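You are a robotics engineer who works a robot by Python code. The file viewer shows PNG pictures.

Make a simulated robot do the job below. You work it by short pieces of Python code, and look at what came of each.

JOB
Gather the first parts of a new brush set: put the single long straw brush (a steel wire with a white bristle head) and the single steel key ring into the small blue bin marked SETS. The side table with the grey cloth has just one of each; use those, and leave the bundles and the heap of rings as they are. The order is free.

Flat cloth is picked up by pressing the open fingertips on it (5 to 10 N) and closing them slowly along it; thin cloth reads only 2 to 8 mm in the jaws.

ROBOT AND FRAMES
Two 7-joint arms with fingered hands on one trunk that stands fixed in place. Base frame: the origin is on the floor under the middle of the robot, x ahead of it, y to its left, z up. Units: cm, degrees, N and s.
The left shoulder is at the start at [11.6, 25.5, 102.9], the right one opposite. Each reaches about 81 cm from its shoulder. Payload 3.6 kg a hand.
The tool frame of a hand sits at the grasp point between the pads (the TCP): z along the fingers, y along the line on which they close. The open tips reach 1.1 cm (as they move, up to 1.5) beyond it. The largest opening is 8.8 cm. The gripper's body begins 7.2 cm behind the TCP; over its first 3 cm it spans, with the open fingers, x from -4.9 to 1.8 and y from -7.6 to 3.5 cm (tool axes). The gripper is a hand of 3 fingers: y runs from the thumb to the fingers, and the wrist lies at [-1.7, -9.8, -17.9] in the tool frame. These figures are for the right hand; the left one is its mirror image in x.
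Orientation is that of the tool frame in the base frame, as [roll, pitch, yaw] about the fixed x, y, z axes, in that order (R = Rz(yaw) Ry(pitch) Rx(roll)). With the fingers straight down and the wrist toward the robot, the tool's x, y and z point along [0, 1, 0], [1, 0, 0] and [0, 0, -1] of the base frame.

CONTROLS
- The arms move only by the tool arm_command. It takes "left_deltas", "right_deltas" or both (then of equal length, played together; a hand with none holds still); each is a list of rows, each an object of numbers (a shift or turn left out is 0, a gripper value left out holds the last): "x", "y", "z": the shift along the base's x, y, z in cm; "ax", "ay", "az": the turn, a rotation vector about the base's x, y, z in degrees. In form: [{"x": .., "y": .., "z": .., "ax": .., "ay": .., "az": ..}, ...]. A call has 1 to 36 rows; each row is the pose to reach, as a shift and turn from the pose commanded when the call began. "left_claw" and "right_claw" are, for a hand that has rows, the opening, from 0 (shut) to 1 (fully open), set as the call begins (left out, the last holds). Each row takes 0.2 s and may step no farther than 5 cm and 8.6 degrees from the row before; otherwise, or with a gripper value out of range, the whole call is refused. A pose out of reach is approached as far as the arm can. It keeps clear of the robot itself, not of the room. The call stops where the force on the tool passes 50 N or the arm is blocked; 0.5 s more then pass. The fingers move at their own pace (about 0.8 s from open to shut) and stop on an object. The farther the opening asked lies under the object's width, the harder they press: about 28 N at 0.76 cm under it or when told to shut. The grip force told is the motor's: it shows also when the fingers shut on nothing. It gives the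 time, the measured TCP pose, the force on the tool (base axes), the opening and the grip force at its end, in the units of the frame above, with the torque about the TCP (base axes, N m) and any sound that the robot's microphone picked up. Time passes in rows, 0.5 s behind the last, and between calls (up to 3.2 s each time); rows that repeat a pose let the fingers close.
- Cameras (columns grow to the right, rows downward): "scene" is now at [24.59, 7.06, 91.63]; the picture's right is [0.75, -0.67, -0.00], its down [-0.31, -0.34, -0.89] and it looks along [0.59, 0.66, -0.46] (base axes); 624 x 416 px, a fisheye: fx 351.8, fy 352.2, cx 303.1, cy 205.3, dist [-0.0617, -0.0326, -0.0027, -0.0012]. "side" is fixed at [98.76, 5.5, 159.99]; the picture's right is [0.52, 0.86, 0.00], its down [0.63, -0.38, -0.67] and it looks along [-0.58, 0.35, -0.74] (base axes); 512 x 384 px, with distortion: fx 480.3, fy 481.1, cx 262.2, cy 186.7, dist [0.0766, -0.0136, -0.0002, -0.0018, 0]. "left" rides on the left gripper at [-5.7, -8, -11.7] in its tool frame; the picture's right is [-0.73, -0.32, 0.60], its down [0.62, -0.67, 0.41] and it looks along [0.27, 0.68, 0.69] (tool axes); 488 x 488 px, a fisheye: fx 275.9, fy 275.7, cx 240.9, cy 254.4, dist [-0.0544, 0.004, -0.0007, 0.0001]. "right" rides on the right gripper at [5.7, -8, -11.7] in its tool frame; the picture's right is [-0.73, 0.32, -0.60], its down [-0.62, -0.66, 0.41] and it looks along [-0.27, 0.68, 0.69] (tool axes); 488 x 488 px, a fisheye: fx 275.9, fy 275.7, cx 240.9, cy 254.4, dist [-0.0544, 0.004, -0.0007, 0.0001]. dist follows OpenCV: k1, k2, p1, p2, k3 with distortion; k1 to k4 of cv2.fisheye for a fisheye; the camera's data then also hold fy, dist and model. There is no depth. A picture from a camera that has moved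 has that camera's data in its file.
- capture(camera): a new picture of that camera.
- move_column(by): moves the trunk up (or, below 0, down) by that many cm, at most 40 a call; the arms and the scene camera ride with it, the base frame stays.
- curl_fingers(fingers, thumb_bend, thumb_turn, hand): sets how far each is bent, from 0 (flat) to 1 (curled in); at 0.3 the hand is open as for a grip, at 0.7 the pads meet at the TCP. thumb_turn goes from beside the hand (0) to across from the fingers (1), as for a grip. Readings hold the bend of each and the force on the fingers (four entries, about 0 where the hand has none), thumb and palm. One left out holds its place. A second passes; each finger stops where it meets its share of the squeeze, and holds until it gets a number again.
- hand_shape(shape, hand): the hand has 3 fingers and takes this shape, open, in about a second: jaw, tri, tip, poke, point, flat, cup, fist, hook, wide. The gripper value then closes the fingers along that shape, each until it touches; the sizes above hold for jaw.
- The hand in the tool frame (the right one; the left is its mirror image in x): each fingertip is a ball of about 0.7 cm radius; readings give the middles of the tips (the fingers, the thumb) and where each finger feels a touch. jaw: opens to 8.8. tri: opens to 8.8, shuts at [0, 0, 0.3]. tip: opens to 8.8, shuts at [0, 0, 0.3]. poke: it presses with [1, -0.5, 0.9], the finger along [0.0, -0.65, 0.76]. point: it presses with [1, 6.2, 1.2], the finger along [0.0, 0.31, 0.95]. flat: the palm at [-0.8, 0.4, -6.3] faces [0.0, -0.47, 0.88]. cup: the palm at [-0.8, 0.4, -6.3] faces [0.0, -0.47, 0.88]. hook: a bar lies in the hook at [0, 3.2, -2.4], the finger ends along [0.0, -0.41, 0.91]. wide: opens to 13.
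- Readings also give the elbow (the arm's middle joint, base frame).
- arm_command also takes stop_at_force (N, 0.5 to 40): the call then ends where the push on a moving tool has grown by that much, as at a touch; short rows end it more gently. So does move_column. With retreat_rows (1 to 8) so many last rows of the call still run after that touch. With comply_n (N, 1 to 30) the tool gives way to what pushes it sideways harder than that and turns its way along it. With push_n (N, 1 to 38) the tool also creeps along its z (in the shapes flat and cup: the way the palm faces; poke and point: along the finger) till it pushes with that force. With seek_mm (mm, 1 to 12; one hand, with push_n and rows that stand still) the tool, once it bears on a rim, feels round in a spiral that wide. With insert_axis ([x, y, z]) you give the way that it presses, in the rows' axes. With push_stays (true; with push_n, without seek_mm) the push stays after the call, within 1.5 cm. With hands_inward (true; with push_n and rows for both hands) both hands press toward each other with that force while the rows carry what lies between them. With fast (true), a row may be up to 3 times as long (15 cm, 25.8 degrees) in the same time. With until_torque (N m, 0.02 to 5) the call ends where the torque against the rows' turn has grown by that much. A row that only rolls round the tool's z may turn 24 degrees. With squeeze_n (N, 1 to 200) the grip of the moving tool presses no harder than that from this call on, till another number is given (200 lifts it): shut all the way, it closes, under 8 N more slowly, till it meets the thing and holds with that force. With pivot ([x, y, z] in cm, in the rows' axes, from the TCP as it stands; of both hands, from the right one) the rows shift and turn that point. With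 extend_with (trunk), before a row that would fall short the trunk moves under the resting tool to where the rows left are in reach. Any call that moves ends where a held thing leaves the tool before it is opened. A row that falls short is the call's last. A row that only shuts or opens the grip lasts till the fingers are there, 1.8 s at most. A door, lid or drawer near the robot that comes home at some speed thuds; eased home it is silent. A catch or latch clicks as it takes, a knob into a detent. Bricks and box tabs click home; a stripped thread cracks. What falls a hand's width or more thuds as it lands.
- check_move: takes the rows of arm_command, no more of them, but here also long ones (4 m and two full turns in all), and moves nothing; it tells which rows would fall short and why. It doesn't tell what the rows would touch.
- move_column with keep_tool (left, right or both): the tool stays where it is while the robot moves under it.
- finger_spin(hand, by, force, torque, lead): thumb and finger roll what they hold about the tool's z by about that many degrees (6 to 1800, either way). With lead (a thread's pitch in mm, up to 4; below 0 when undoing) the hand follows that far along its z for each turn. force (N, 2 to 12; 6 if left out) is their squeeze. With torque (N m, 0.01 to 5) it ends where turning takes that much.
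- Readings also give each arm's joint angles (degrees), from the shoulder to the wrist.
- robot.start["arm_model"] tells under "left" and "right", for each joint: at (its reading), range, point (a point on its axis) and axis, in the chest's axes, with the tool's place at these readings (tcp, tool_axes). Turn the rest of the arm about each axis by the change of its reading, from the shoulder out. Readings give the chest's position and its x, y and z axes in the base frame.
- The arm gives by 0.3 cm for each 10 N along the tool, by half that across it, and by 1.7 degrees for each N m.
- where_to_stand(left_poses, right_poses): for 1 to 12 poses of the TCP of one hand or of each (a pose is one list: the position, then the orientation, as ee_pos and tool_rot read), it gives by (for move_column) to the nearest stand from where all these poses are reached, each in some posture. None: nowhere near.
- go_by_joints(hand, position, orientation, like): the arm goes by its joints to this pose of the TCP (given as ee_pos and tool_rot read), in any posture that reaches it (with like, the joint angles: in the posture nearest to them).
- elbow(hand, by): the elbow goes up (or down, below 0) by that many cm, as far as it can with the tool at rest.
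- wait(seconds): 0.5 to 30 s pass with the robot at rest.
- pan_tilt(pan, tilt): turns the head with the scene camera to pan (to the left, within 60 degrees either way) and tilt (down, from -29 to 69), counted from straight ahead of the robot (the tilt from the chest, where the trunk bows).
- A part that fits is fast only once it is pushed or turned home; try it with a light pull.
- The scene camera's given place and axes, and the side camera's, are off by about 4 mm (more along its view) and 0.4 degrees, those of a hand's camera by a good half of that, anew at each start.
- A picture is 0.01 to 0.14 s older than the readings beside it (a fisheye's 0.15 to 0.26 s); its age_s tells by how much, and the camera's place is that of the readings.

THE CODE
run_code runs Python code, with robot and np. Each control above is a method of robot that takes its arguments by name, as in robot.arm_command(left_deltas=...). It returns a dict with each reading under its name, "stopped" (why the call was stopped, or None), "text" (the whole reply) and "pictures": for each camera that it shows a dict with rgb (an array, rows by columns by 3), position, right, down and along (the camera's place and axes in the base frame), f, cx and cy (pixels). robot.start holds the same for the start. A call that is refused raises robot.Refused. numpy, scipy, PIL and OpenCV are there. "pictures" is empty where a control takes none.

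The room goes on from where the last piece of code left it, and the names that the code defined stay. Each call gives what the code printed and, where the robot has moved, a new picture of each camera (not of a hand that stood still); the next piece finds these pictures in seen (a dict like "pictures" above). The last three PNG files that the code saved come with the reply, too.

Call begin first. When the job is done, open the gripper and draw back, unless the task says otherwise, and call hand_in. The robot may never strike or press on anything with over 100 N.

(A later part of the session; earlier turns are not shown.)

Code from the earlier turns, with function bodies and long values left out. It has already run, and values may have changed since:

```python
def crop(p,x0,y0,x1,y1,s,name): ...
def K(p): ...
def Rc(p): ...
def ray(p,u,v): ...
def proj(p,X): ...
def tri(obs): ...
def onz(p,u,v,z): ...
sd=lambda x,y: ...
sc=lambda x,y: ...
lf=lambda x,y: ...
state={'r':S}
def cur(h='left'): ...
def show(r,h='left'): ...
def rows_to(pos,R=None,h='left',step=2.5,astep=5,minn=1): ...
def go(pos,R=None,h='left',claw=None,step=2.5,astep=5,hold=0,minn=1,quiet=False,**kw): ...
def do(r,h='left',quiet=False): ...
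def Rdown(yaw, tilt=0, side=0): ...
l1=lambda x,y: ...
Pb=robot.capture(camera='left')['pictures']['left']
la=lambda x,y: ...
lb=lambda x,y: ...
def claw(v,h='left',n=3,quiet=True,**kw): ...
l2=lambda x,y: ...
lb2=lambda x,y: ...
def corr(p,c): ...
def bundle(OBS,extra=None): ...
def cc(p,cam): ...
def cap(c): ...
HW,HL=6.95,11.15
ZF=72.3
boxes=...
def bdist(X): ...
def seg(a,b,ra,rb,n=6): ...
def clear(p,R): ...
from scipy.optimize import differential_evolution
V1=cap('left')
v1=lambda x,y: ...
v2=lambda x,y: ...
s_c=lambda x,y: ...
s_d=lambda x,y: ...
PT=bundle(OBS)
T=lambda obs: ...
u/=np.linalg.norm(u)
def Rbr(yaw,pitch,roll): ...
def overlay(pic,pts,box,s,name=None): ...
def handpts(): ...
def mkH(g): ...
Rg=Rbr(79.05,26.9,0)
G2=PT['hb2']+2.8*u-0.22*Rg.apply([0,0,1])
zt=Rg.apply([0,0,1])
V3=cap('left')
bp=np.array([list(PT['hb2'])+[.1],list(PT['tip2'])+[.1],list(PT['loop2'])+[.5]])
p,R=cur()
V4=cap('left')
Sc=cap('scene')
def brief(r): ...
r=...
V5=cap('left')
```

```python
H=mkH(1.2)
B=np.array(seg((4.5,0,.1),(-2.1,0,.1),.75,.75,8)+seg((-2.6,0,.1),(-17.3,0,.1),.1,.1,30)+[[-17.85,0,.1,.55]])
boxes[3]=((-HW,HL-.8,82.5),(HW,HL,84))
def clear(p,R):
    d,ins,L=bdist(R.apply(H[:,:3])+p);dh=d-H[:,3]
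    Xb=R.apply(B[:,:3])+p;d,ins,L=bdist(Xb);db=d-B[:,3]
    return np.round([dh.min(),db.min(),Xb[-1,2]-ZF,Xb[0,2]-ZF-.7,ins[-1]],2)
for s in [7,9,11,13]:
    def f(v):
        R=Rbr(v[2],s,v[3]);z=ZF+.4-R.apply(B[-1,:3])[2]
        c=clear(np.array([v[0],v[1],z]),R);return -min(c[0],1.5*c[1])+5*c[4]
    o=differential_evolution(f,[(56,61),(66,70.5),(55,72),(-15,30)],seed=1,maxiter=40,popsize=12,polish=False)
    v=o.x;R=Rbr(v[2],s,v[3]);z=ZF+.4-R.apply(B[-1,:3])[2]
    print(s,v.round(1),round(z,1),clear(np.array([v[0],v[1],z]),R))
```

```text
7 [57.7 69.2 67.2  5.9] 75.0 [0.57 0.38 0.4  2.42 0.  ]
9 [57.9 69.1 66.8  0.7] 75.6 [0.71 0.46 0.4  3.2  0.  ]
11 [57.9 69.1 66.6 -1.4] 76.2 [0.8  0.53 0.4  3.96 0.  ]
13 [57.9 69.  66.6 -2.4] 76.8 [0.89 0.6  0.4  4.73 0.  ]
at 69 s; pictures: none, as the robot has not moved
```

```python
W=[(56.63,53.89,80.5,79.3,26.8,0),(56.7,54.3,82.0,79,23,0),(57,57,82.5,77,6,-2),(57.6,65,81.6,73,3,-4),(58.0,68.6,81.2,69,3,-5),(58.0,69.2,80.8,66.5,3,-5),(58.0,69.2,78.5,66.5,8,-3),(57.9,69.15,75.4,66.8,8,2)]
W=np.array(W)
for a,b in zip(W[:-1],W[1:]):
    cs=np.array([clear((a+(b-a)*t)[:3],Rbr(*(a+(b-a)*t)[3:])) for t in np.linspace(0,1,11)])
    print(b,cs[1:,:3].min(0),cs[-1])
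for w in W[2:]:
    print(robot.check_move(left_deltas=rows_to(w[:3],Rbr(*w[3:]),step=5,astep=8))['text'].split('\n')[0])
```

```text
[56.7 54.3 82.  79.  23.   0. ] [ 0.44 -0.22  0.32] [ 1.54  1.28  2.63 10.67  1.  ]
[57.  57.  82.5 77.   6.  -2. ] [1.55 1.43 3.17] [1.91 2.6  8.23 9.87 1.  ]
[57.6 65.  81.6 73.   3.  -4. ] [1.09 1.56 8.24] [1.09 1.56 8.27 8.74 1.  ]
[58.  68.6 81.2 69.   3.  -5. ] [0.7  0.17 7.87] [0.7  0.17 7.87 8.34 0.  ]
[58.  69.2 80.8 66.5  3.  -5. ] [0.7  0.03 7.47] [0.71 0.35 7.47 7.94 0.  ]
[58.  69.2 78.5 66.5  8.  -3. ] [0.72 0.35 3.62] [0.73 0.38 3.62 6.03 0.  ]
[57.9  69.15 75.4  66.8   8.    2.  ] [0.57 0.38 0.52] [0.57 0.41 0.52 2.93 0.  ]
every row is in reach
every row is in reach
every row is in reach
left hand would fall short: row 4 (row 4: joint 1, 5 at its end (1 is at the shoulder); short by 1.1 cm and 2.0 degrees; the last pose is in reach with the trunk moved by -5.0 cm; with extend_with the robot looks for a place from which the rows are in reach)
every row is in reach
left hand would fall short: row 4 (row 4: joint 1, 5 at its end (1 is at the shoulder); short by 1.3 cm and 2.0 degrees; another posture of the arm reaches the last pose; with extend_with the robot looks for a place from which the rows are in reach)
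at 69 s; pictures: scene, side
```

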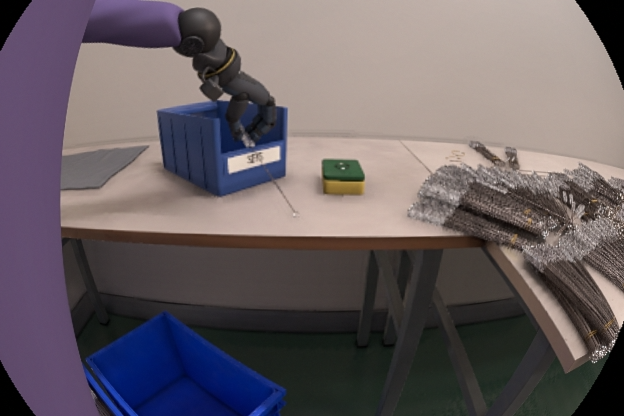

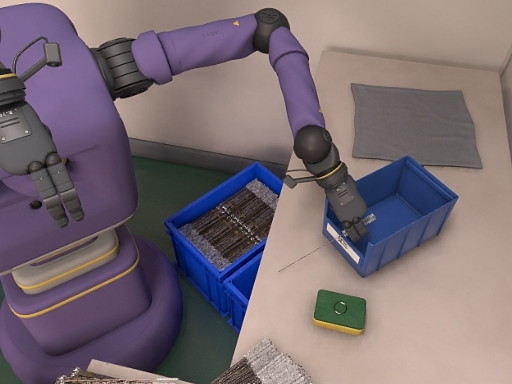

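```python
for s in [7,9,11,13]:
    def f(v):
        R=Rbr(v[2],s,v[3]);z=ZF+.4-R.apply(B[-1,:3])[2]
        c=clear(np.array([v[0],v[1],z]),R);return -min(c[0],1.5*c[1])+5*c[4]
    o=differential_evolution(f,[(52,58),(66,70.5),(108,128),(-25,25)],seed=1,maxiter=40,popsize=12,polish=False)
    v=o.x;R=Rbr(v[2],s,v[3]);z=ZF+.4-R.apply(B[-1,:3])[2]
    print(s,v.round(1),round(z,1),clear(np.array([v[0],v[1],z]),R))
for z,s in [(81.2,3),(80.5,3),(79,8)]:
    def f(v):
        R=Rbr(v[2],s,v[3])
        c=clear(np.array([v[0],v[1],z]),R);return -min(c[0],1.5*c[1])+5*c[4]
    o=differential_evolution(f,[(52,58),(66,70.5),(108,128),(-25,25)],seed=1,maxiter=40,popsize=12,polish=False)
    v=o.x;R=Rbr(v[2],s,v[3])
    print(s,v.round(1),round(z,1),clear(np.array([v[0],v[1],z]),R))
```

```text
7 [ 53.4  67.8 122.9  12.2] 75.0 [0.3  0.2  0.4  2.42 0.  ]
9 [ 53.2  67.9 123.2  10.6] 75.6 [0.59 0.39 0.4  3.2  0.  ]
11 [ 53.2  68.2 122.3   6.7] 76.2 [0.95 0.63 0.4  3.96 0.  ]
13 [ 53.5  68.6 120.5   4.3] 76.8 [1.33 0.89 0.4  4.73 0.  ]
3 [ 53.1  68.5 118.9  10.8] 81.2 [1.12 0.75 7.87 8.34 0.  ]
3 [ 53.6  68.8 120.    3. ] 80.5 [0.97 0.65 7.17 7.64 0.  ]
8 [ 53.4  68.7 120.7   7.3] 79 [1.22 0.83 4.12 6.53 0.  ]
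at 69 s; pictures: none, as the robot has not moved
```

```python
W=np.array([(56.63,53.89,80.5,79.3,26.8,0),(56.7,54.3,82.0,79,23,0),(56.7,57,82.3,84,6,0),(55.5,63,81.6,102,3,2),(53.6,67.8,81.0,114,3,6),(53.3,68.9,80.7,118,3,7),(53.4,68.7,80.5,120.5,3,6),(53.35,68.5,78.5,121.5,9,7),(53.25,68.1,75.9,122.5,10,8)])
for a,b in zip(W[:-1],W[1:]):
    cs=np.array([clear((a+(b-a)*t)[:3],Rbr(*(a+(b-a)*t)[3:])) for t in np.linspace(0,1,11)])
    print(b,cs[1:,:3].min(0),cs[-1],robot.check_move(left_deltas=rows_to(b[:3],Rbr(*b[3:]),step=3,astep=5))['text'].split('\n')[0])
for w in W[1:4]:
    r=go(w[:3],Rbr(*w[3:]),step=0.6,astep=1.8,stop_at_force=4,quiet=True);brief(r)
    if r['stopped']: break
```

```text
[56.7 54.3 82.  79.  23.   0. ] [ 0.44 -0.22  0.32] [ 1.54  1.28  2.63 10.67  1.  ] every row is in reach
[56.7 57.  82.3 84.   6.   0. ] [1.54 1.41 3.15] [2.01 2.41 8.03 9.67 1.  ] every row is in reach
[ 55.5  63.   81.6 102.    3.    2. ] [2.1  1.69 8.06] [2.49 1.69 8.27 8.74 1.  ] every row is in reach
[ 53.6  67.8  81.  114.    3.    6. ] [1.1  0.33 7.67] [1.1  0.33 7.67 8.14 1.  ] every row is in reach
[ 53.3  68.9  80.7 118.    3.    7. ] [0.87 0.19 7.37] [0.87 0.6  7.37 7.84 0.  ] every row is in reach
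[ 53.4  68.7  80.5 120.5   3.    6. ] [0.88 0.6  7.17] [0.95 0.66 7.17 7.64 0.  ] every row is in reach
[ 53.35  68.5   78.5  121.5    9.     7.  ] [0.99 0.62 3.31] [1.23 0.68 3.31 6.11 0.  ] every row is in reach
[ 53.25  68.1   75.9  122.5   10.     8.  ] [0.7  0.55 0.4 ] [0.71 0.55 0.4  3.58 0.  ] every row is in reach
70.1 None [56.8, 54.25, 82.09] gap 0.73 F [3.0, 3.1, 0.1, 0.0, 6.2, 0.0] tips [[-1.04, 1.14, 0.25], [0.98, 1.11, 0.3], [-0.02, -1.24, 0.17]] touch [[-1.01, 0.55, 0.37], [0.97, 0.49, 0.4], [-0.02, -0.51, 0.34]]
72.7 None [56.62, 57.15, 82.23] gap 0.73 F [3.0, 3.2, 0.0, 0.1, 6.2, 0.0] tips [[-1.04, 1.14, 0.25], [0.98, 1.11, 0.3], [-0.02, -1.24, 0.17]] touch [[-0.96, 0.4, 0.43], [0.98, 0.47, 0.5], [0.0, -0.53, 0.34]]
75.6 None [55.48, 63.03, 81.85] gap 0.73 F [2.9, 3.2, 0.0, 0.0, 6.2, 0.0] tips [[-1.04, 1.14, 0.25], [0.98, 1.11, 0.3], [-0.02, -1.24, 0.17]] touch [[-1.01, 0.55, 0.4], [1.04, 0.46, 0.4], [0.08, -0.57, 0.27]]
at 76 s; pictures: scene, left, side
```

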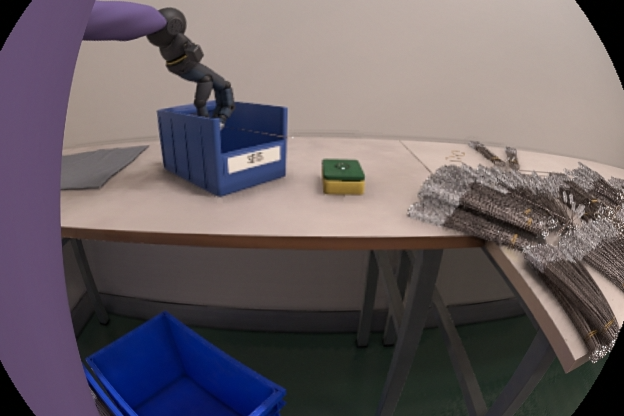

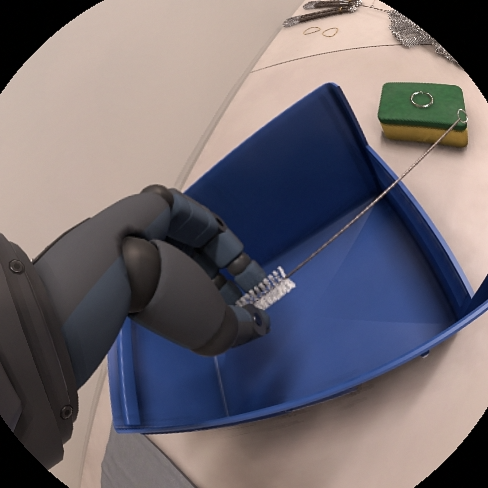

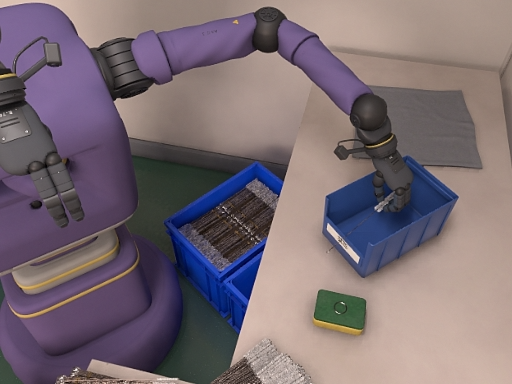

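```python
Sc=cap('scene');Sd=cap('side');V=cap('left');p,R=cur()
X,res=T([(V,462,116),(Sc,292,137)]);print(X,res,R.inv().apply(X-p))
for w in W[4:7]:
    r=go(w[:3]+[-.1,0,0],Rbr(*w[3:]),step=0.5,astep=1.5,stop_at_force=3,quiet=True);brief(r)
    if r['stopped']: break
print(r['left_tool_rot'],clear(*cur()))
r=do(robot.wait(seconds=.5),quiet=True)
V=cap('left');Sd=cap('side');crop(V,340,50,488,220,6,'a.png');crop(Sd,310,110,470,290,5,'b.png')
```

```text
[59.34 45.39 80.92] [0.18, 0.18] [-18.08093544   0.10987886   0.04243089]
78.2 None [53.64, 67.86, 81.01] gap 0.81 F [3.1, 3.1, 0.0, 0.1, 6.4, 0.1] tips [[-1.03, 1.04, 0.32], [0.99, 1.04, 0.32], [-0.07, -1.29, 0.23]] touch [[-1.05, 0.54, 0.3], [1.0, 0.52, 0.44], [-0.02, -0.69, 0.31]]
79.4 None [53.05, 68.97, 80.53] gap 0.81 F [3.1, 3.2, 0.0, 0.0, 6.4, 0.1] tips [[-1.03, 1.04, 0.32], [0.99, 1.04, 0.32], [-0.07, -1.29, 0.23]] touch [[-0.99, 0.49, 0.26], [0.95, 0.46, 0.36], [0.02, -0.64, 0.28]]
80.2 None [53.46, 68.66, 80.66] gap 0.81 F [3.1, 3.2, 0.1, 0.0, 6.4, 0.0] tips [[-1.03, 1.04, 0.32], [0.99, 1.04, 0.32], [-0.07, -1.29, 0.23]] touch [[-1.07, 0.51, 0.35], [1.01, 0.39, 0.38], [-0.07, -0.69, 0.35]]
[-173.9, -2.7, 120.4] [0.98 0.59 7.42 7.77 0.  ]
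at 81 s; pictures: scene, left, side, a.png, b.png
```

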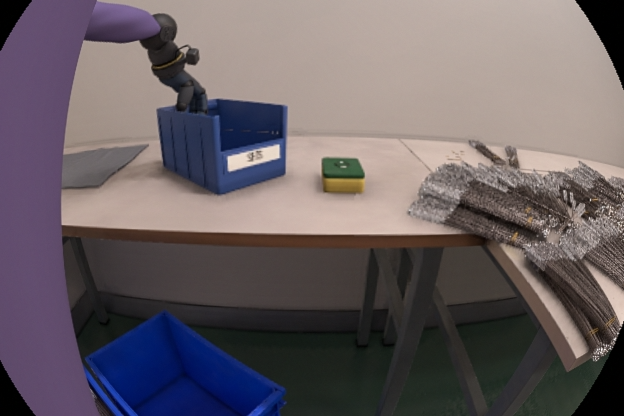

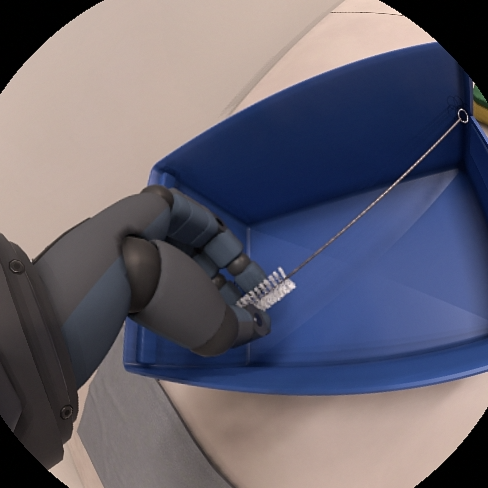

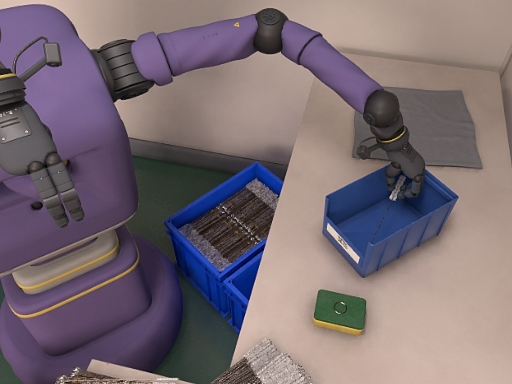

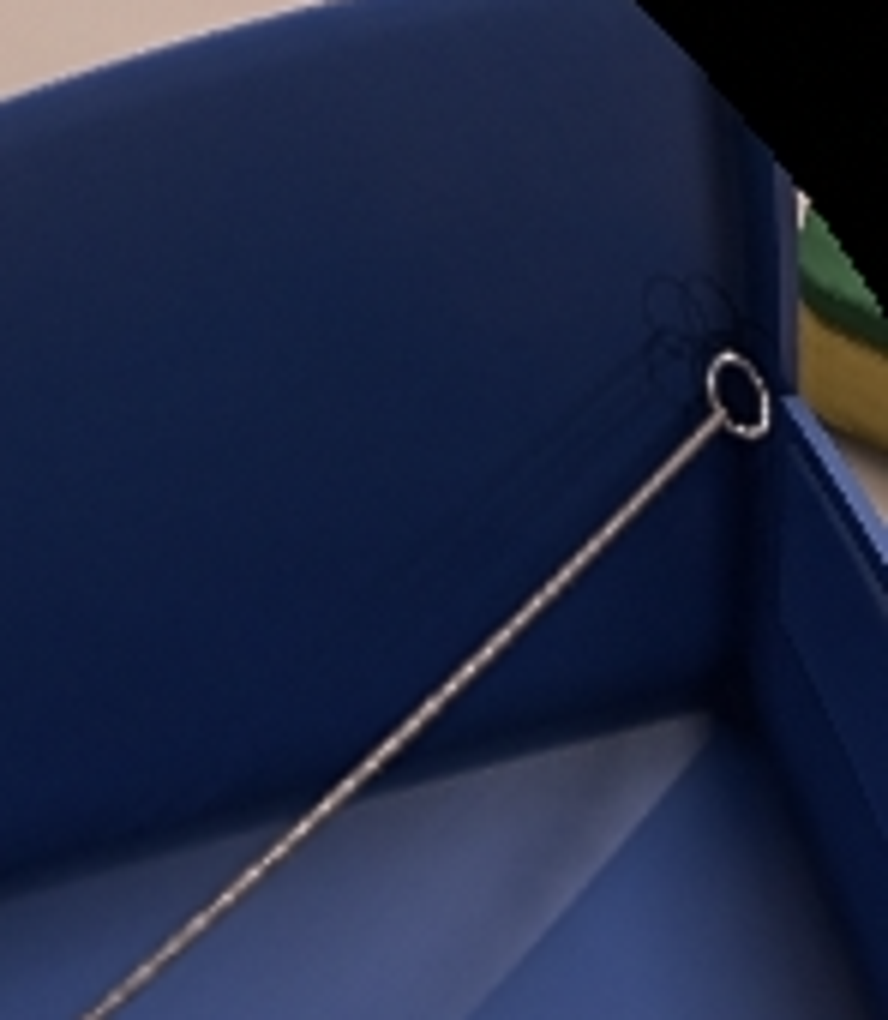

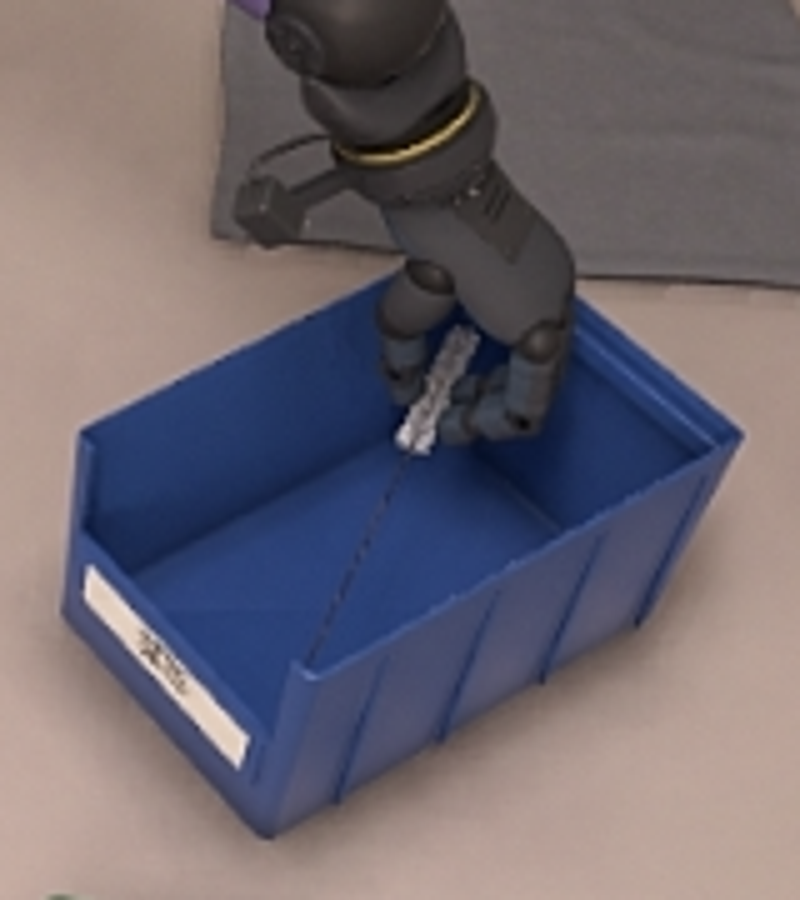

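```python
B[-1,0]=-18.05;B[-1,1]=.15
for w in [(53.2,68.6,78.5,120.7,9,7),(53.1,68.3,76.2,121.6,10.5,8)]:
    w=np.array(w);print(clear(w[:3],Rbr(*w[3:])))
    r=go(w[:3],Rbr(*w[3:]),step=0.25,astep=1,hold=1,stop_at_force=2.5,quiet=True);brief(r)
    if r['stopped']: break
print(r['left_tool_rot'],r['left_contact_force'],clear(*cur()))
V=cap('left');Sd=cap('side');crop(V,340,50,488,220,6,'a.png');crop(Sd,310,110,470,290,5,'b.png')
```

```text
[1.06 0.63 3.26 6.11 0.  ]
83.6 None [53.04, 68.52, 78.54] gap 0.54 F [3.4, 3.4, 0.0, 0.0, 6.9, 0.0] tips [[-1.01, 1.09, 0.32], [1.0, 1.06, 0.28], [-0.03, -1.21, 0.31]] touch [[-0.94, 0.5, 0.43], [1.05, 0.46, 0.37], [0.0, -0.58, 0.46]]
[0.64 0.54 0.49 3.92 0.  ]
86.2 None [53.09, 68.17, 76.17] gap 0.54 F [3.4, 3.4, 0.0, 0.0, 6.8, 0.0] tips [[-1.01, 1.09, 0.32], [1.0, 1.06, 0.28], [-0.03, -1.21, 0.31]] touch [[-0.97, 0.52, 0.43], [0.97, 0.53, 0.43], [0.01, -0.53, 0.42]]
[-172.4, -10.7, 121.7] [0.2, 0.8, -0.2] [0.82 0.44 0.4  3.91 0.  ]
at 86 s; pictures: scene, left, side, a.png, b.png
```

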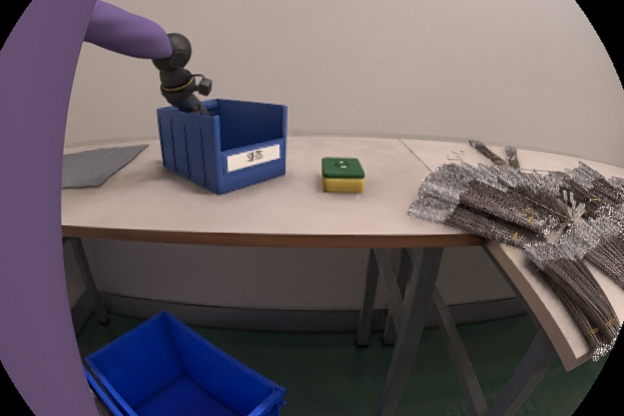

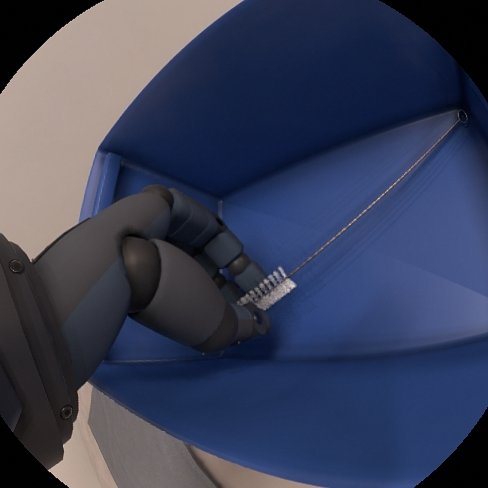

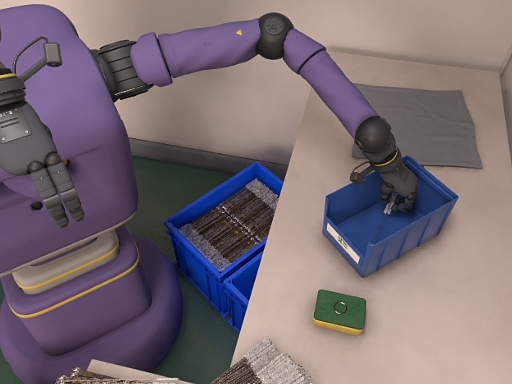

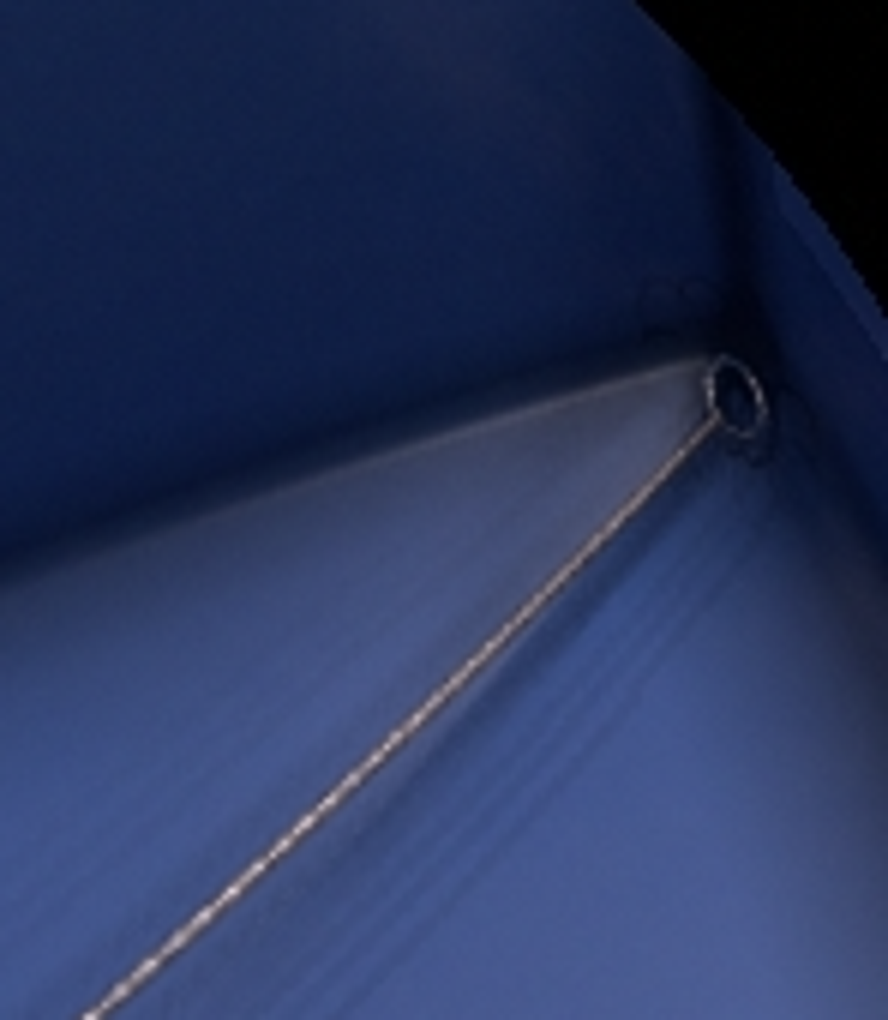

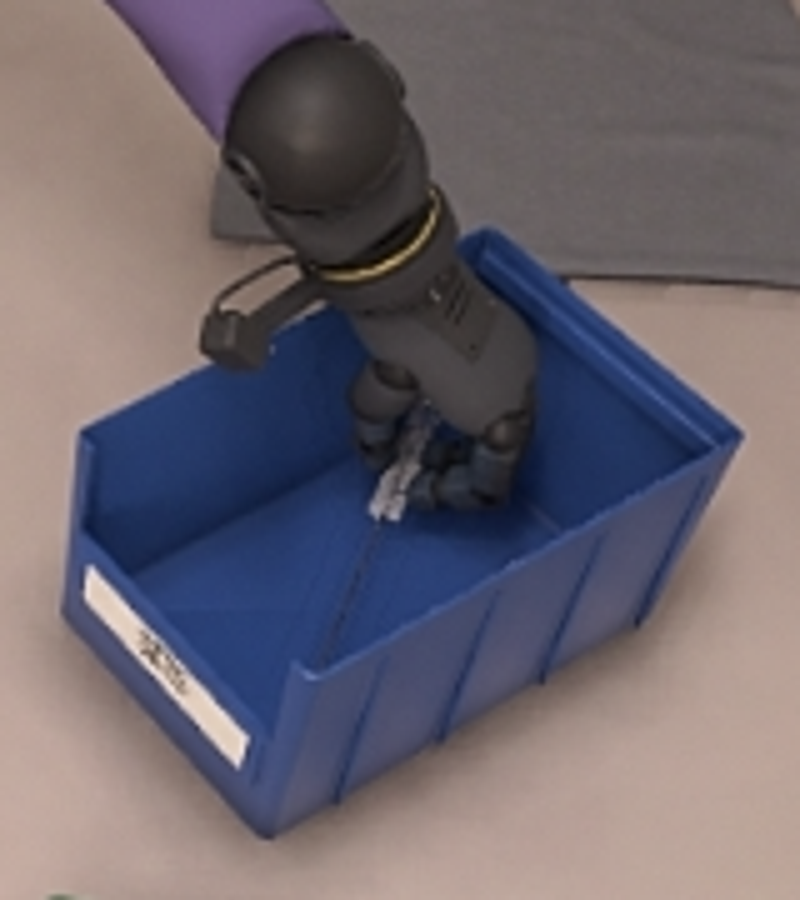

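```python
w=np.array((53.15,68.15,75.4,122,8.8,10));print(clear(w[:3],Rbr(*w[3:])))
r=go(w[:3],Rbr(*w[3:]),step=0.2,astep=.7,hold=1,stop_at_force=2.5,quiet=True);brief(r)
r=claw(0.27,n=5,quiet=False)
V=cap('left');Sd=cap('side');crop(Sd,310,110,470,290,5,'b.png')
```

```text
[0.33 0.37 0.22 2.99 0.  ]
87.8 None [53.29, 68.32, 75.23] gap 0.54 F [3.4, 3.3, 0.0, 0.0, 6.8, 0.0] tips [[-1.01, 1.09, 0.32], [1.0, 1.06, 0.28], [-0.03, -1.21, 0.31]] touch [[-1.02, 0.48, 0.41], [0.96, 0.44, 0.36], [-0.03, -0.63, 0.34]]
stopped None t 89.7
  ee_pos [53.29, 68.31, 75.22]
  tool_rot [-169.8, -8.8, 122.0]
  contact_force [0.0, 0.2, -0.2]
  moment [0.05, 0.02, 0.0]
  finger_gap 2.43
  grip_force 0.1
  bend [0.59, 0.58, 1.0]
  finger forces [0.0, 0.0, 0.0, 0.0, 0.1, 0.0]
  fingertips [[-0.96, 1.94, 0.37], [0.96, 1.9, 0.43], [-0.02, -2.0, 0.18]]
  joint angles [-43.9, 109.4, 27.1, 67.3, 91.0, -43.0, 29.4]
  elbow [23.45, 54.67, 106.18]
  * left_mean force [-0.02, -0.09, 0.0]
  * right_mean force [-0.16, 0.03, 0.02]
  * left joints allow a turn about the tool's z of [40.0, -80.0]
at 90 s; pictures: scene, left, side, b.png
```

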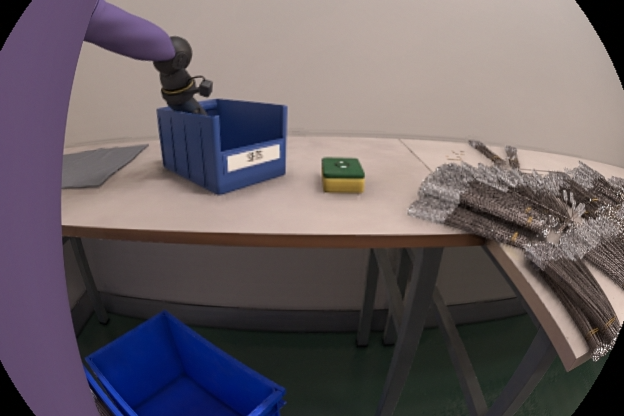

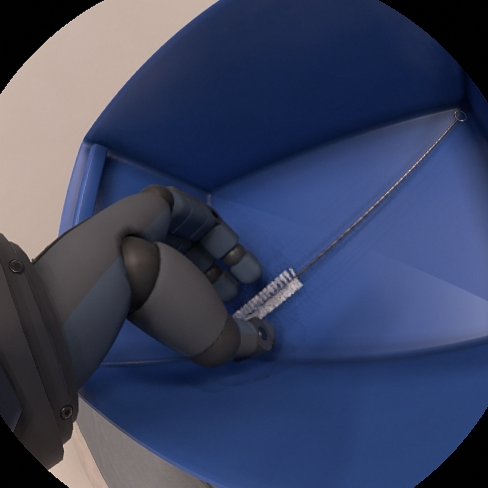

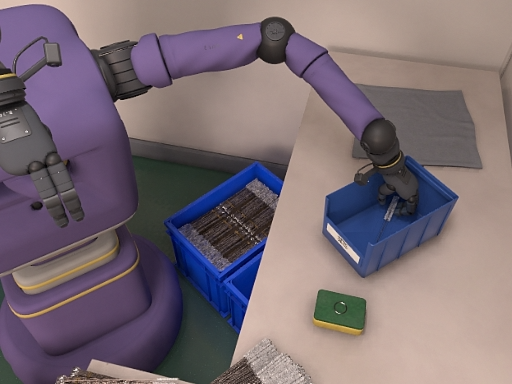

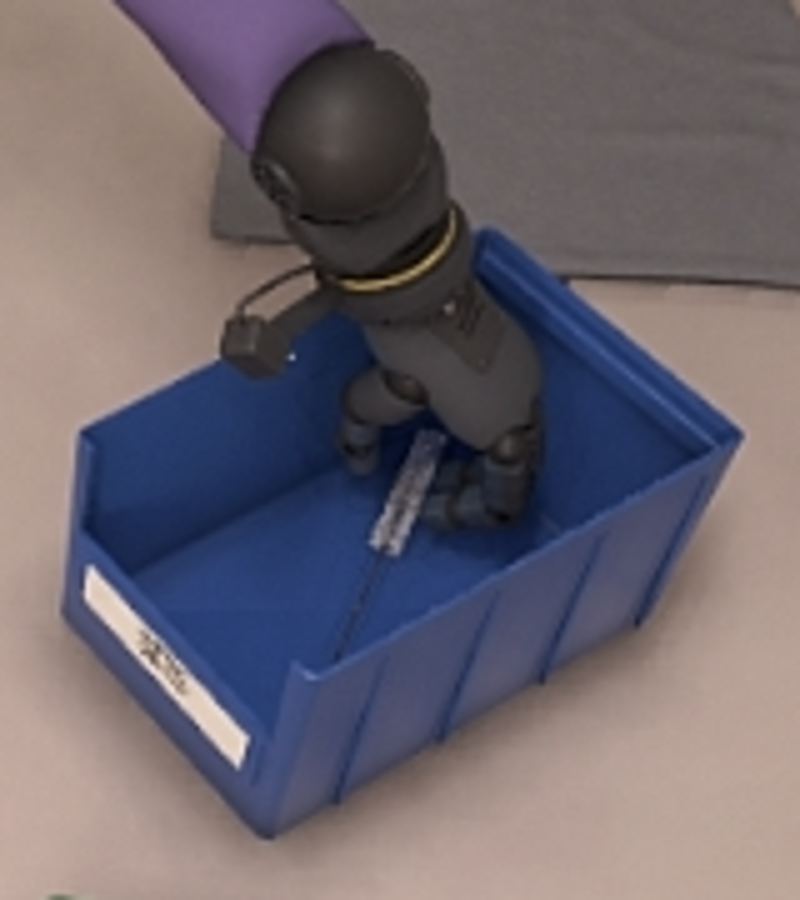

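```python
r=go([54.2,66.5,79],step=0.6,stop_at_force=3,quiet=True);brief(r)
r=go([55.5,64,92],Rdown(120),step=1.5,astep=2,quiet=True);brief(r)
r=go([60,62,96],Rdown(120),hold=2,quiet=True);brief(r)
Vb=cap('left');crop(Vb,200,250,488,488,4,'a.png')
q=cc(V1,'left')
for xy in [(447,80),(735,5),(690,190)]: print(onz(q,*v1(*xy)[1:],75.2))
q=cc(Pb,'left')
cs=[onz(q,400+x/10-.5,230+y/10-.5,75.2) for x,y in [(305,65),(835,440),(580,875),(55,455)]];print(cs)
rp=[onz(q,400+x/10-.5,230+y/10-.5,75.3) for x,y in [(372,435),(538,450),(450,353),(455,535)]];print(rp,np.linalg.norm(rp[0]-rp[1]),np.linalg.norm(rp[2]-rp[3]))
```

```text
91.9 None [54.12, 66.37, 79.19] gap 2.43 F [0.0, 0.1, 0.0, 0.0, 0.1, 0.0] tips [[-0.96, 1.94, 0.37], [0.96, 1.9, 0.43], [-0.02, -2.0, 0.18]] touch None
94.1 None [55.56, 63.94, 92.0] gap 2.43 F [0.0, 0.0, 0.1, 0.0, 0.1, 0.1] tips [[-0.96, 1.94, 0.37], [0.96, 1.9, 0.43], [-0.02, -2.0, 0.18]] touch None
95.1 None [60.14, 62.04, 96.07] gap 2.43 F [0.0, 0.0, 0.0, 0.1, 0.0, 0.0] tips [[-0.96, 1.94, 0.37], [0.96, 1.9, 0.43], [-0.02, -2.0, 0.18]] touch None
[68.95 47.83 75.2 ]
[67.02 36.49 75.2 ]
[61.89 41.13 75.2 ]
[array([73.48, 43.41, 75.2 ]), array([66.7 , 36.95, 75.2 ]), array([62.23, 41.64, 75.2 ]), array([68.93, 48.02, 75.2 ])]
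[array([68.22, 43.63, 75.3 ]), array([67.52, 41.34, 75.3 ]), array([69.04, 42.31, 75.3 ]), array([66.7 , 42.72, 75.3 ])] 2.39459808736247 2.3756472802164916
at 95 s; pictures: scene, left, side, a.png
```

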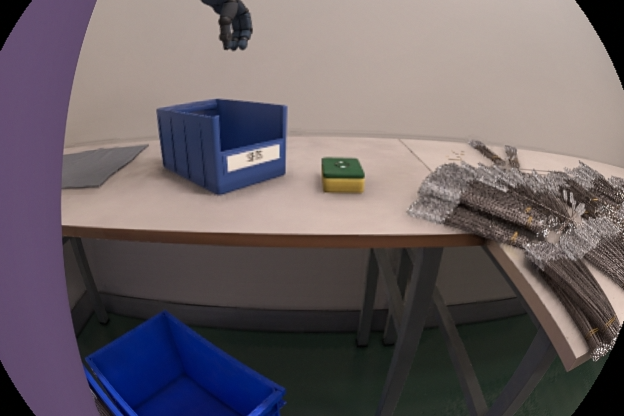

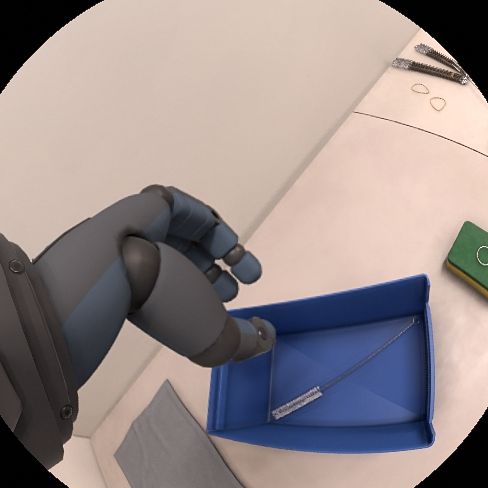

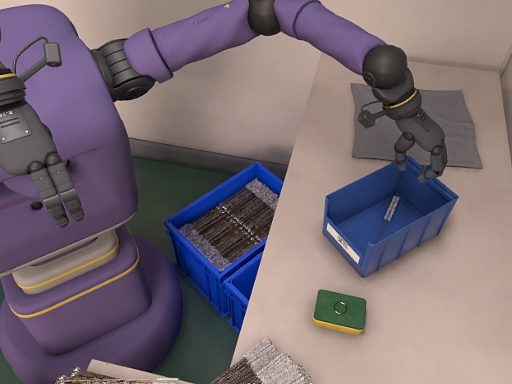

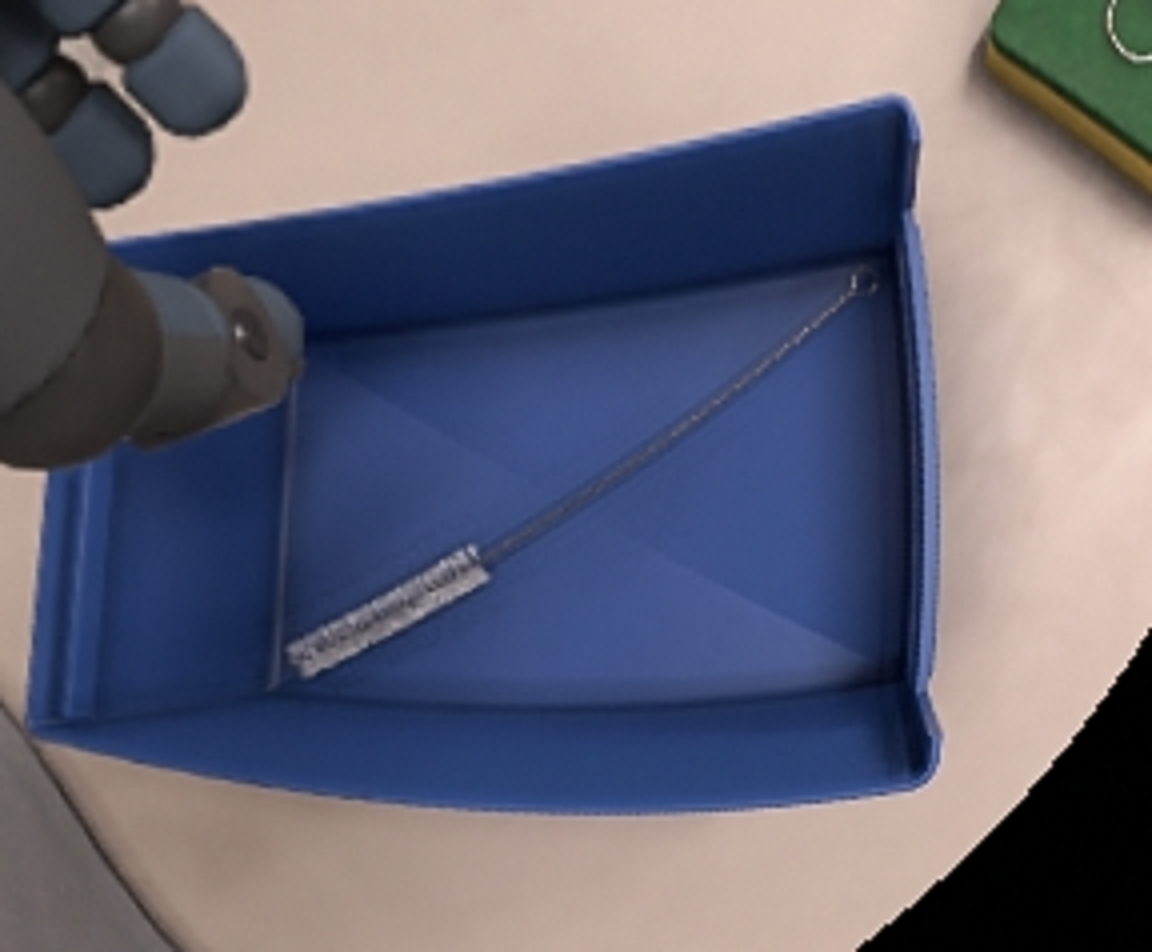

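```python
ring=PT['ring'].copy();Rr=Rdown(133.6)
r=go([66,46,95],Rr,claw=0.42,quiet=True);brief(r)
r=go([ring[0],ring[1],84],Rr,step=1.5,hold=2,quiet=True);brief(r)
V6=cap('left')
r=go([ring[0],ring[1],78.5],Rr,step=0.7,hold=3,stop_at_force=3)
V7=cap('left');Sc=cap('scene')
def ringpts(c,rad=1.19,n=12): return np.array([[c[0]+rad*np.cos(a),c[1]+rad*np.sin(a),c[2],.04] for a in np.linspace(0,2*np.pi,n,endpoint=False)])
overlay(V6,ringpts(ring),(230,230,390,390),6,'a.png');overlay(V7,ringpts(ring),(200,220,360,380),6,'b.png');overlay(Sc,ringpts(ring),(290,100,400,210),8,'c.png')
```

```text
97.0 None [65.95, 46.03, 94.83] gap 3.62 F [0.0, 0.0, 0.0, 0.0, 0.0, 0.0] tips [[-0.96, 2.63, 0.43], [0.98, 2.6, 0.4], [-0.09, -2.57, 0.16]] touch None
99.1 None [67.65, 42.5, 84.14] gap 3.62 F [0.0, 0.0, 0.0, 0.0, 0.0, 0.0] tips [[-0.96, 2.63, 0.43], [0.98, 2.6, 0.4], [-0.09, -2.57, 0.16]] touch None
stopped None t 102.1
  ee_pos [67.95, 42.25, 78.41]
  tool_rot [-179.6, -0.1, 133.5]
  contact_force [-0.1, 0.0, 0.1]
  moment [0.0, -0.02, 0.0]
  finger_gap 3.62
  grip_force 0.1
  bend [0.53, 0.53, 1.0]
  finger forces [0.1, 0.1, 0.0, 0.0, 0.1, 0.0]
  fingertips [[-0.96, 2.63, 0.43], [0.98, 2.6, 0.4], [-0.09, -2.57, 0.16]]
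  joint angles [-50.0, 139.3, 35.6, 82.0, 73.3, -52.0, 93.9]
  elbow [35.26, 44.43, 110.48]
  * left_mean force [0.15, 0.11, 0.05]
  * right_mean force [-0.13, 0.32, 0.24]
  * left joints allow a turn about the tool's z of [40.0, -40.0]
at 102 s; pictures: scene, left, side, a.png, b.png, c.png
```

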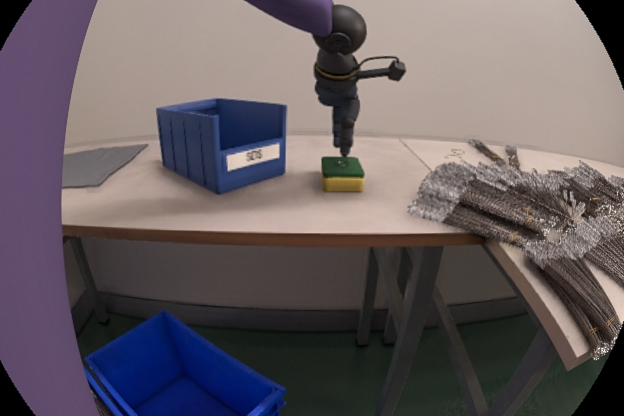

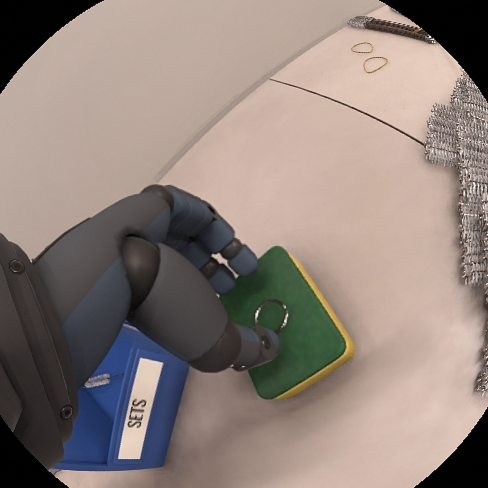

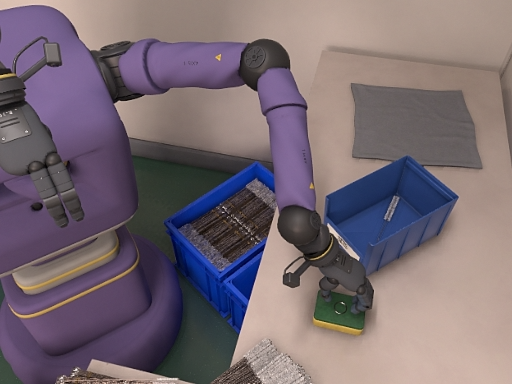

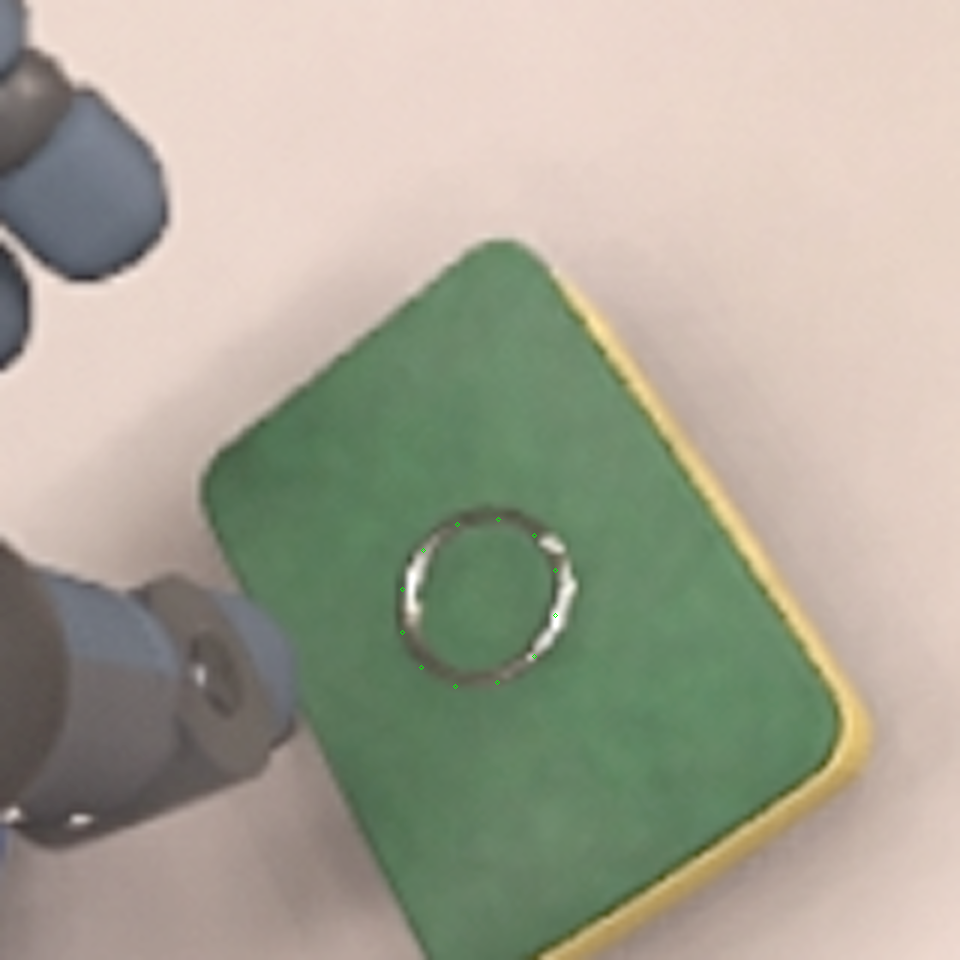

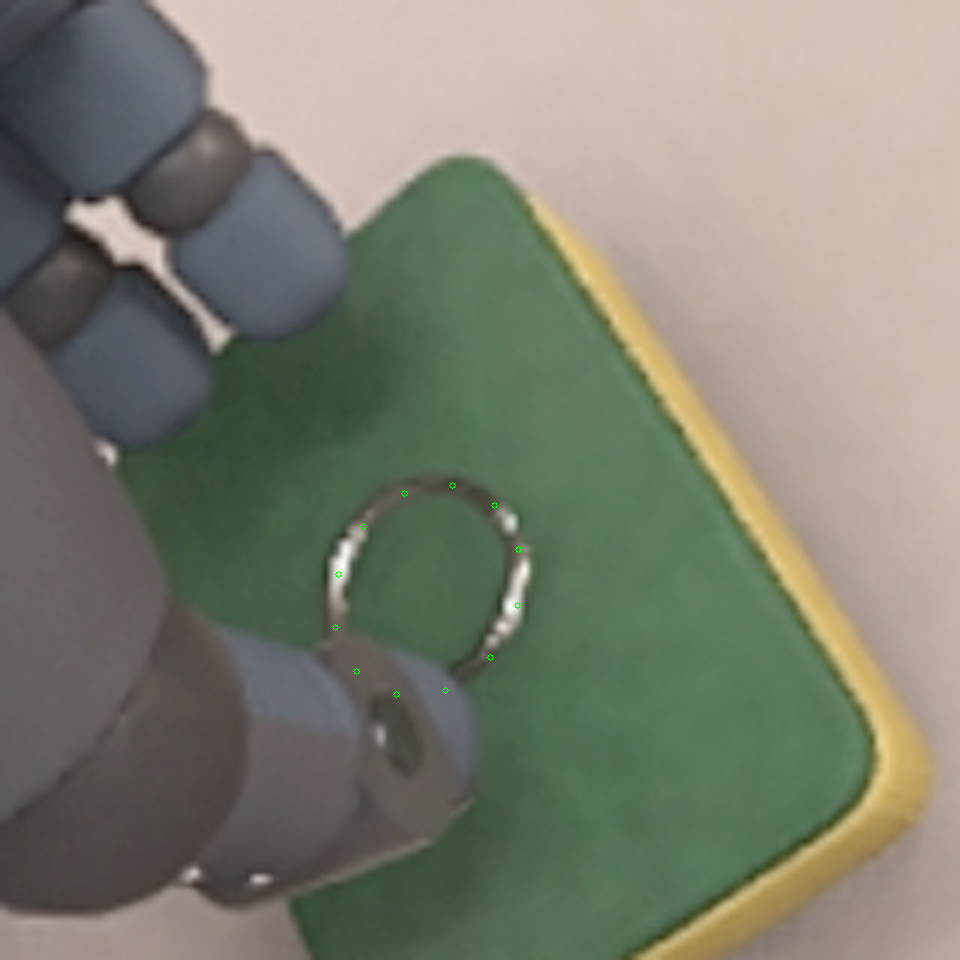

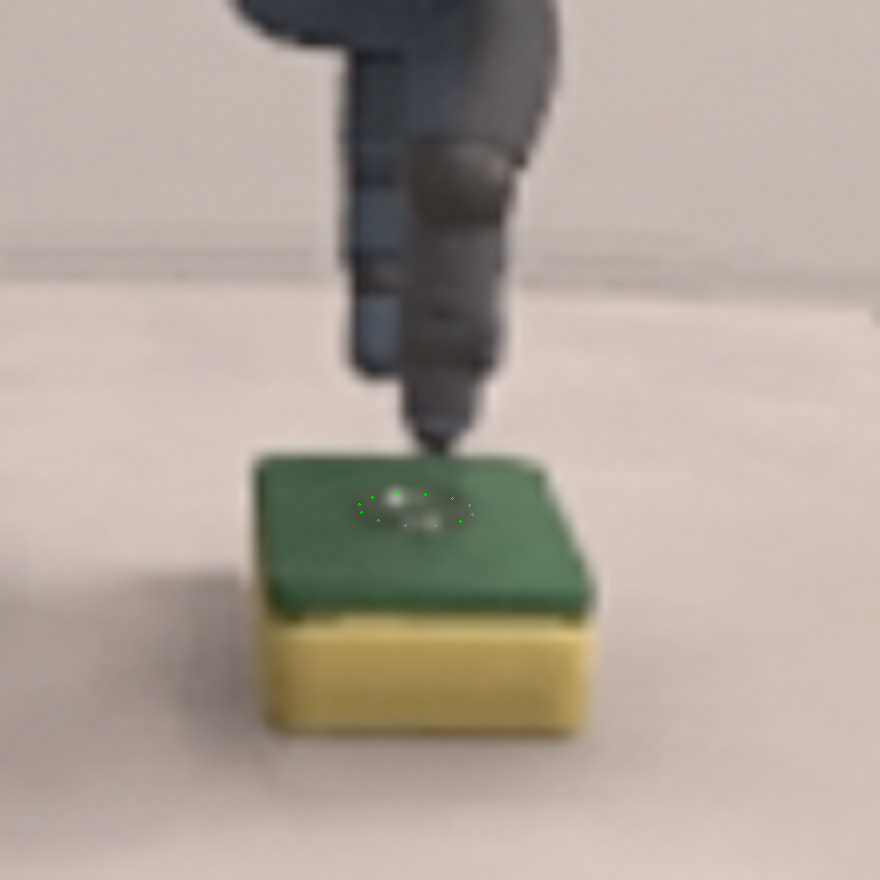

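```python
def step(dx=0,dy=0,dz=0,n=2,hold=3,**kw):
    rows=[{'x':dx*(i+1)/n,'y':dy*(i+1)/n,'z':dz*(i+1)/n} for i in range(n)];rows+=[rows[-1]]*hold
    r=robot.arm_command(left_deltas=rows,**kw);state['r']=r;return r
def b2(r): print(r['time_s'],r['stopped'],r['left_ee_pos'],'meanF',r.get('left_mean force'),'gap',r['left_finger_gap'],'F',r['left_finger forces'],'tips',r['left_fingertips'],'touch',r.get('left_touch'))
r=step(-0.08,0.15,-1.7,n=5);b2(r)
for i in range(8):
    r=step(dz=-0.12,n=1);b2(r)
    if r['left_mean force'][2]>5 or r['stopped']: break
V8=cap('left');Sc=cap('scene')
overlay(V8,ringpts(ring),(190,220,350,380),6,'b.png');overlay(Sc,ringpts(ring),(290,100,400,210),8,'c.png')
```

```text
103.8 None [68.02, 42.43, 76.76] meanF [0.1, 0.11, 0.09] gap 3.62 F [0.1, 0.0, 0.0, 0.0, 0.0, 0.1] tips [[-0.96, 2.63, 0.43], [0.98, 2.6, 0.4], [-0.09, -2.57, 0.16]] touch None
104.7 None [67.89, 42.44, 76.71] meanF [0.0, 0.06, -0.25] gap 3.62 F [0.0, 0.0, 0.1, 0.1, 0.0, 0.0] tips [[-0.96, 2.63, 0.43], [0.98, 2.6, 0.4], [-0.09, -2.57, 0.16]] touch None
105.6 None [67.88, 42.39, 76.58] meanF [0.06, -0.06, -0.02] gap 3.62 F [0.0, 0.0, 0.0, 0.0, 0.0, 0.0] tips [[-0.96, 2.63, 0.43], [0.98, 2.6, 0.4], [-0.09, -2.57, 0.16]] touch None
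106.5 None [67.91, 42.5, 76.45] meanF [0.1, -0.36, 0.2] gap 3.62 F [0.1, 0.0, 0.0, 0.0, 0.1, 0.0] tips [[-0.96, 2.63, 0.43], [0.98, 2.6, 0.4], [-0.09, -2.57, 0.16]] touch None
108.0 None [68.01, 42.43, 76.27] meanF [-0.1, 0.25, 0.89] gap 3.62 F [0.0, 0.0, 0.1, 0.0, 0.0, 0.1] tips [[-0.96, 2.63, 0.43], [0.98, 2.6, 0.4], [-0.09, -2.57, 0.16]] touch None
108.8 None [68.06, 42.43, 76.23] meanF [-0.7, 0.0, 1.4] gap 3.64 F [0.1, 0.1, 0.1, 0.0, 0.0, 0.0] tips [[-1.04, 2.55, 0.42], [0.97, 2.62, 0.23], [0.08, -2.61, 0.2]] touch None
109.7 None [68.03, 42.49, 76.13] meanF [0.16, 0.02, 2.84] gap 3.74 F [0.0, 0.0, 0.0, 0.0, 0.0, 0.0] tips [[-1.04, 2.55, 0.42], [0.97, 2.62, 0.23], [0.08, -2.61, 0.2]] touch None
110.6 None [67.84, 42.49, 76.06] meanF [-0.35, 0.16, 3.72] gap 3.75 F [0.0, 0.0, 0.0, 0.1, 0.0, 0.1] tips [[-1.04, 2.55, 0.42], [0.97, 2.62, 0.23], [0.08, -2.61, 0.2]] touch None
111.5 None [67.97, 42.47, 75.95] meanF [-0.42, 0.24, 4.61] gap 3.75 F [0.0, 0.0, 0.1, 0.0, 0.0, 0.0] tips [[-1.04, 2.55, 0.42], [0.97, 2.62, 0.23], [0.01, -2.72, 0.28]] touch None
at 112 s; pictures: scene, left, side, b.png, c.png
```

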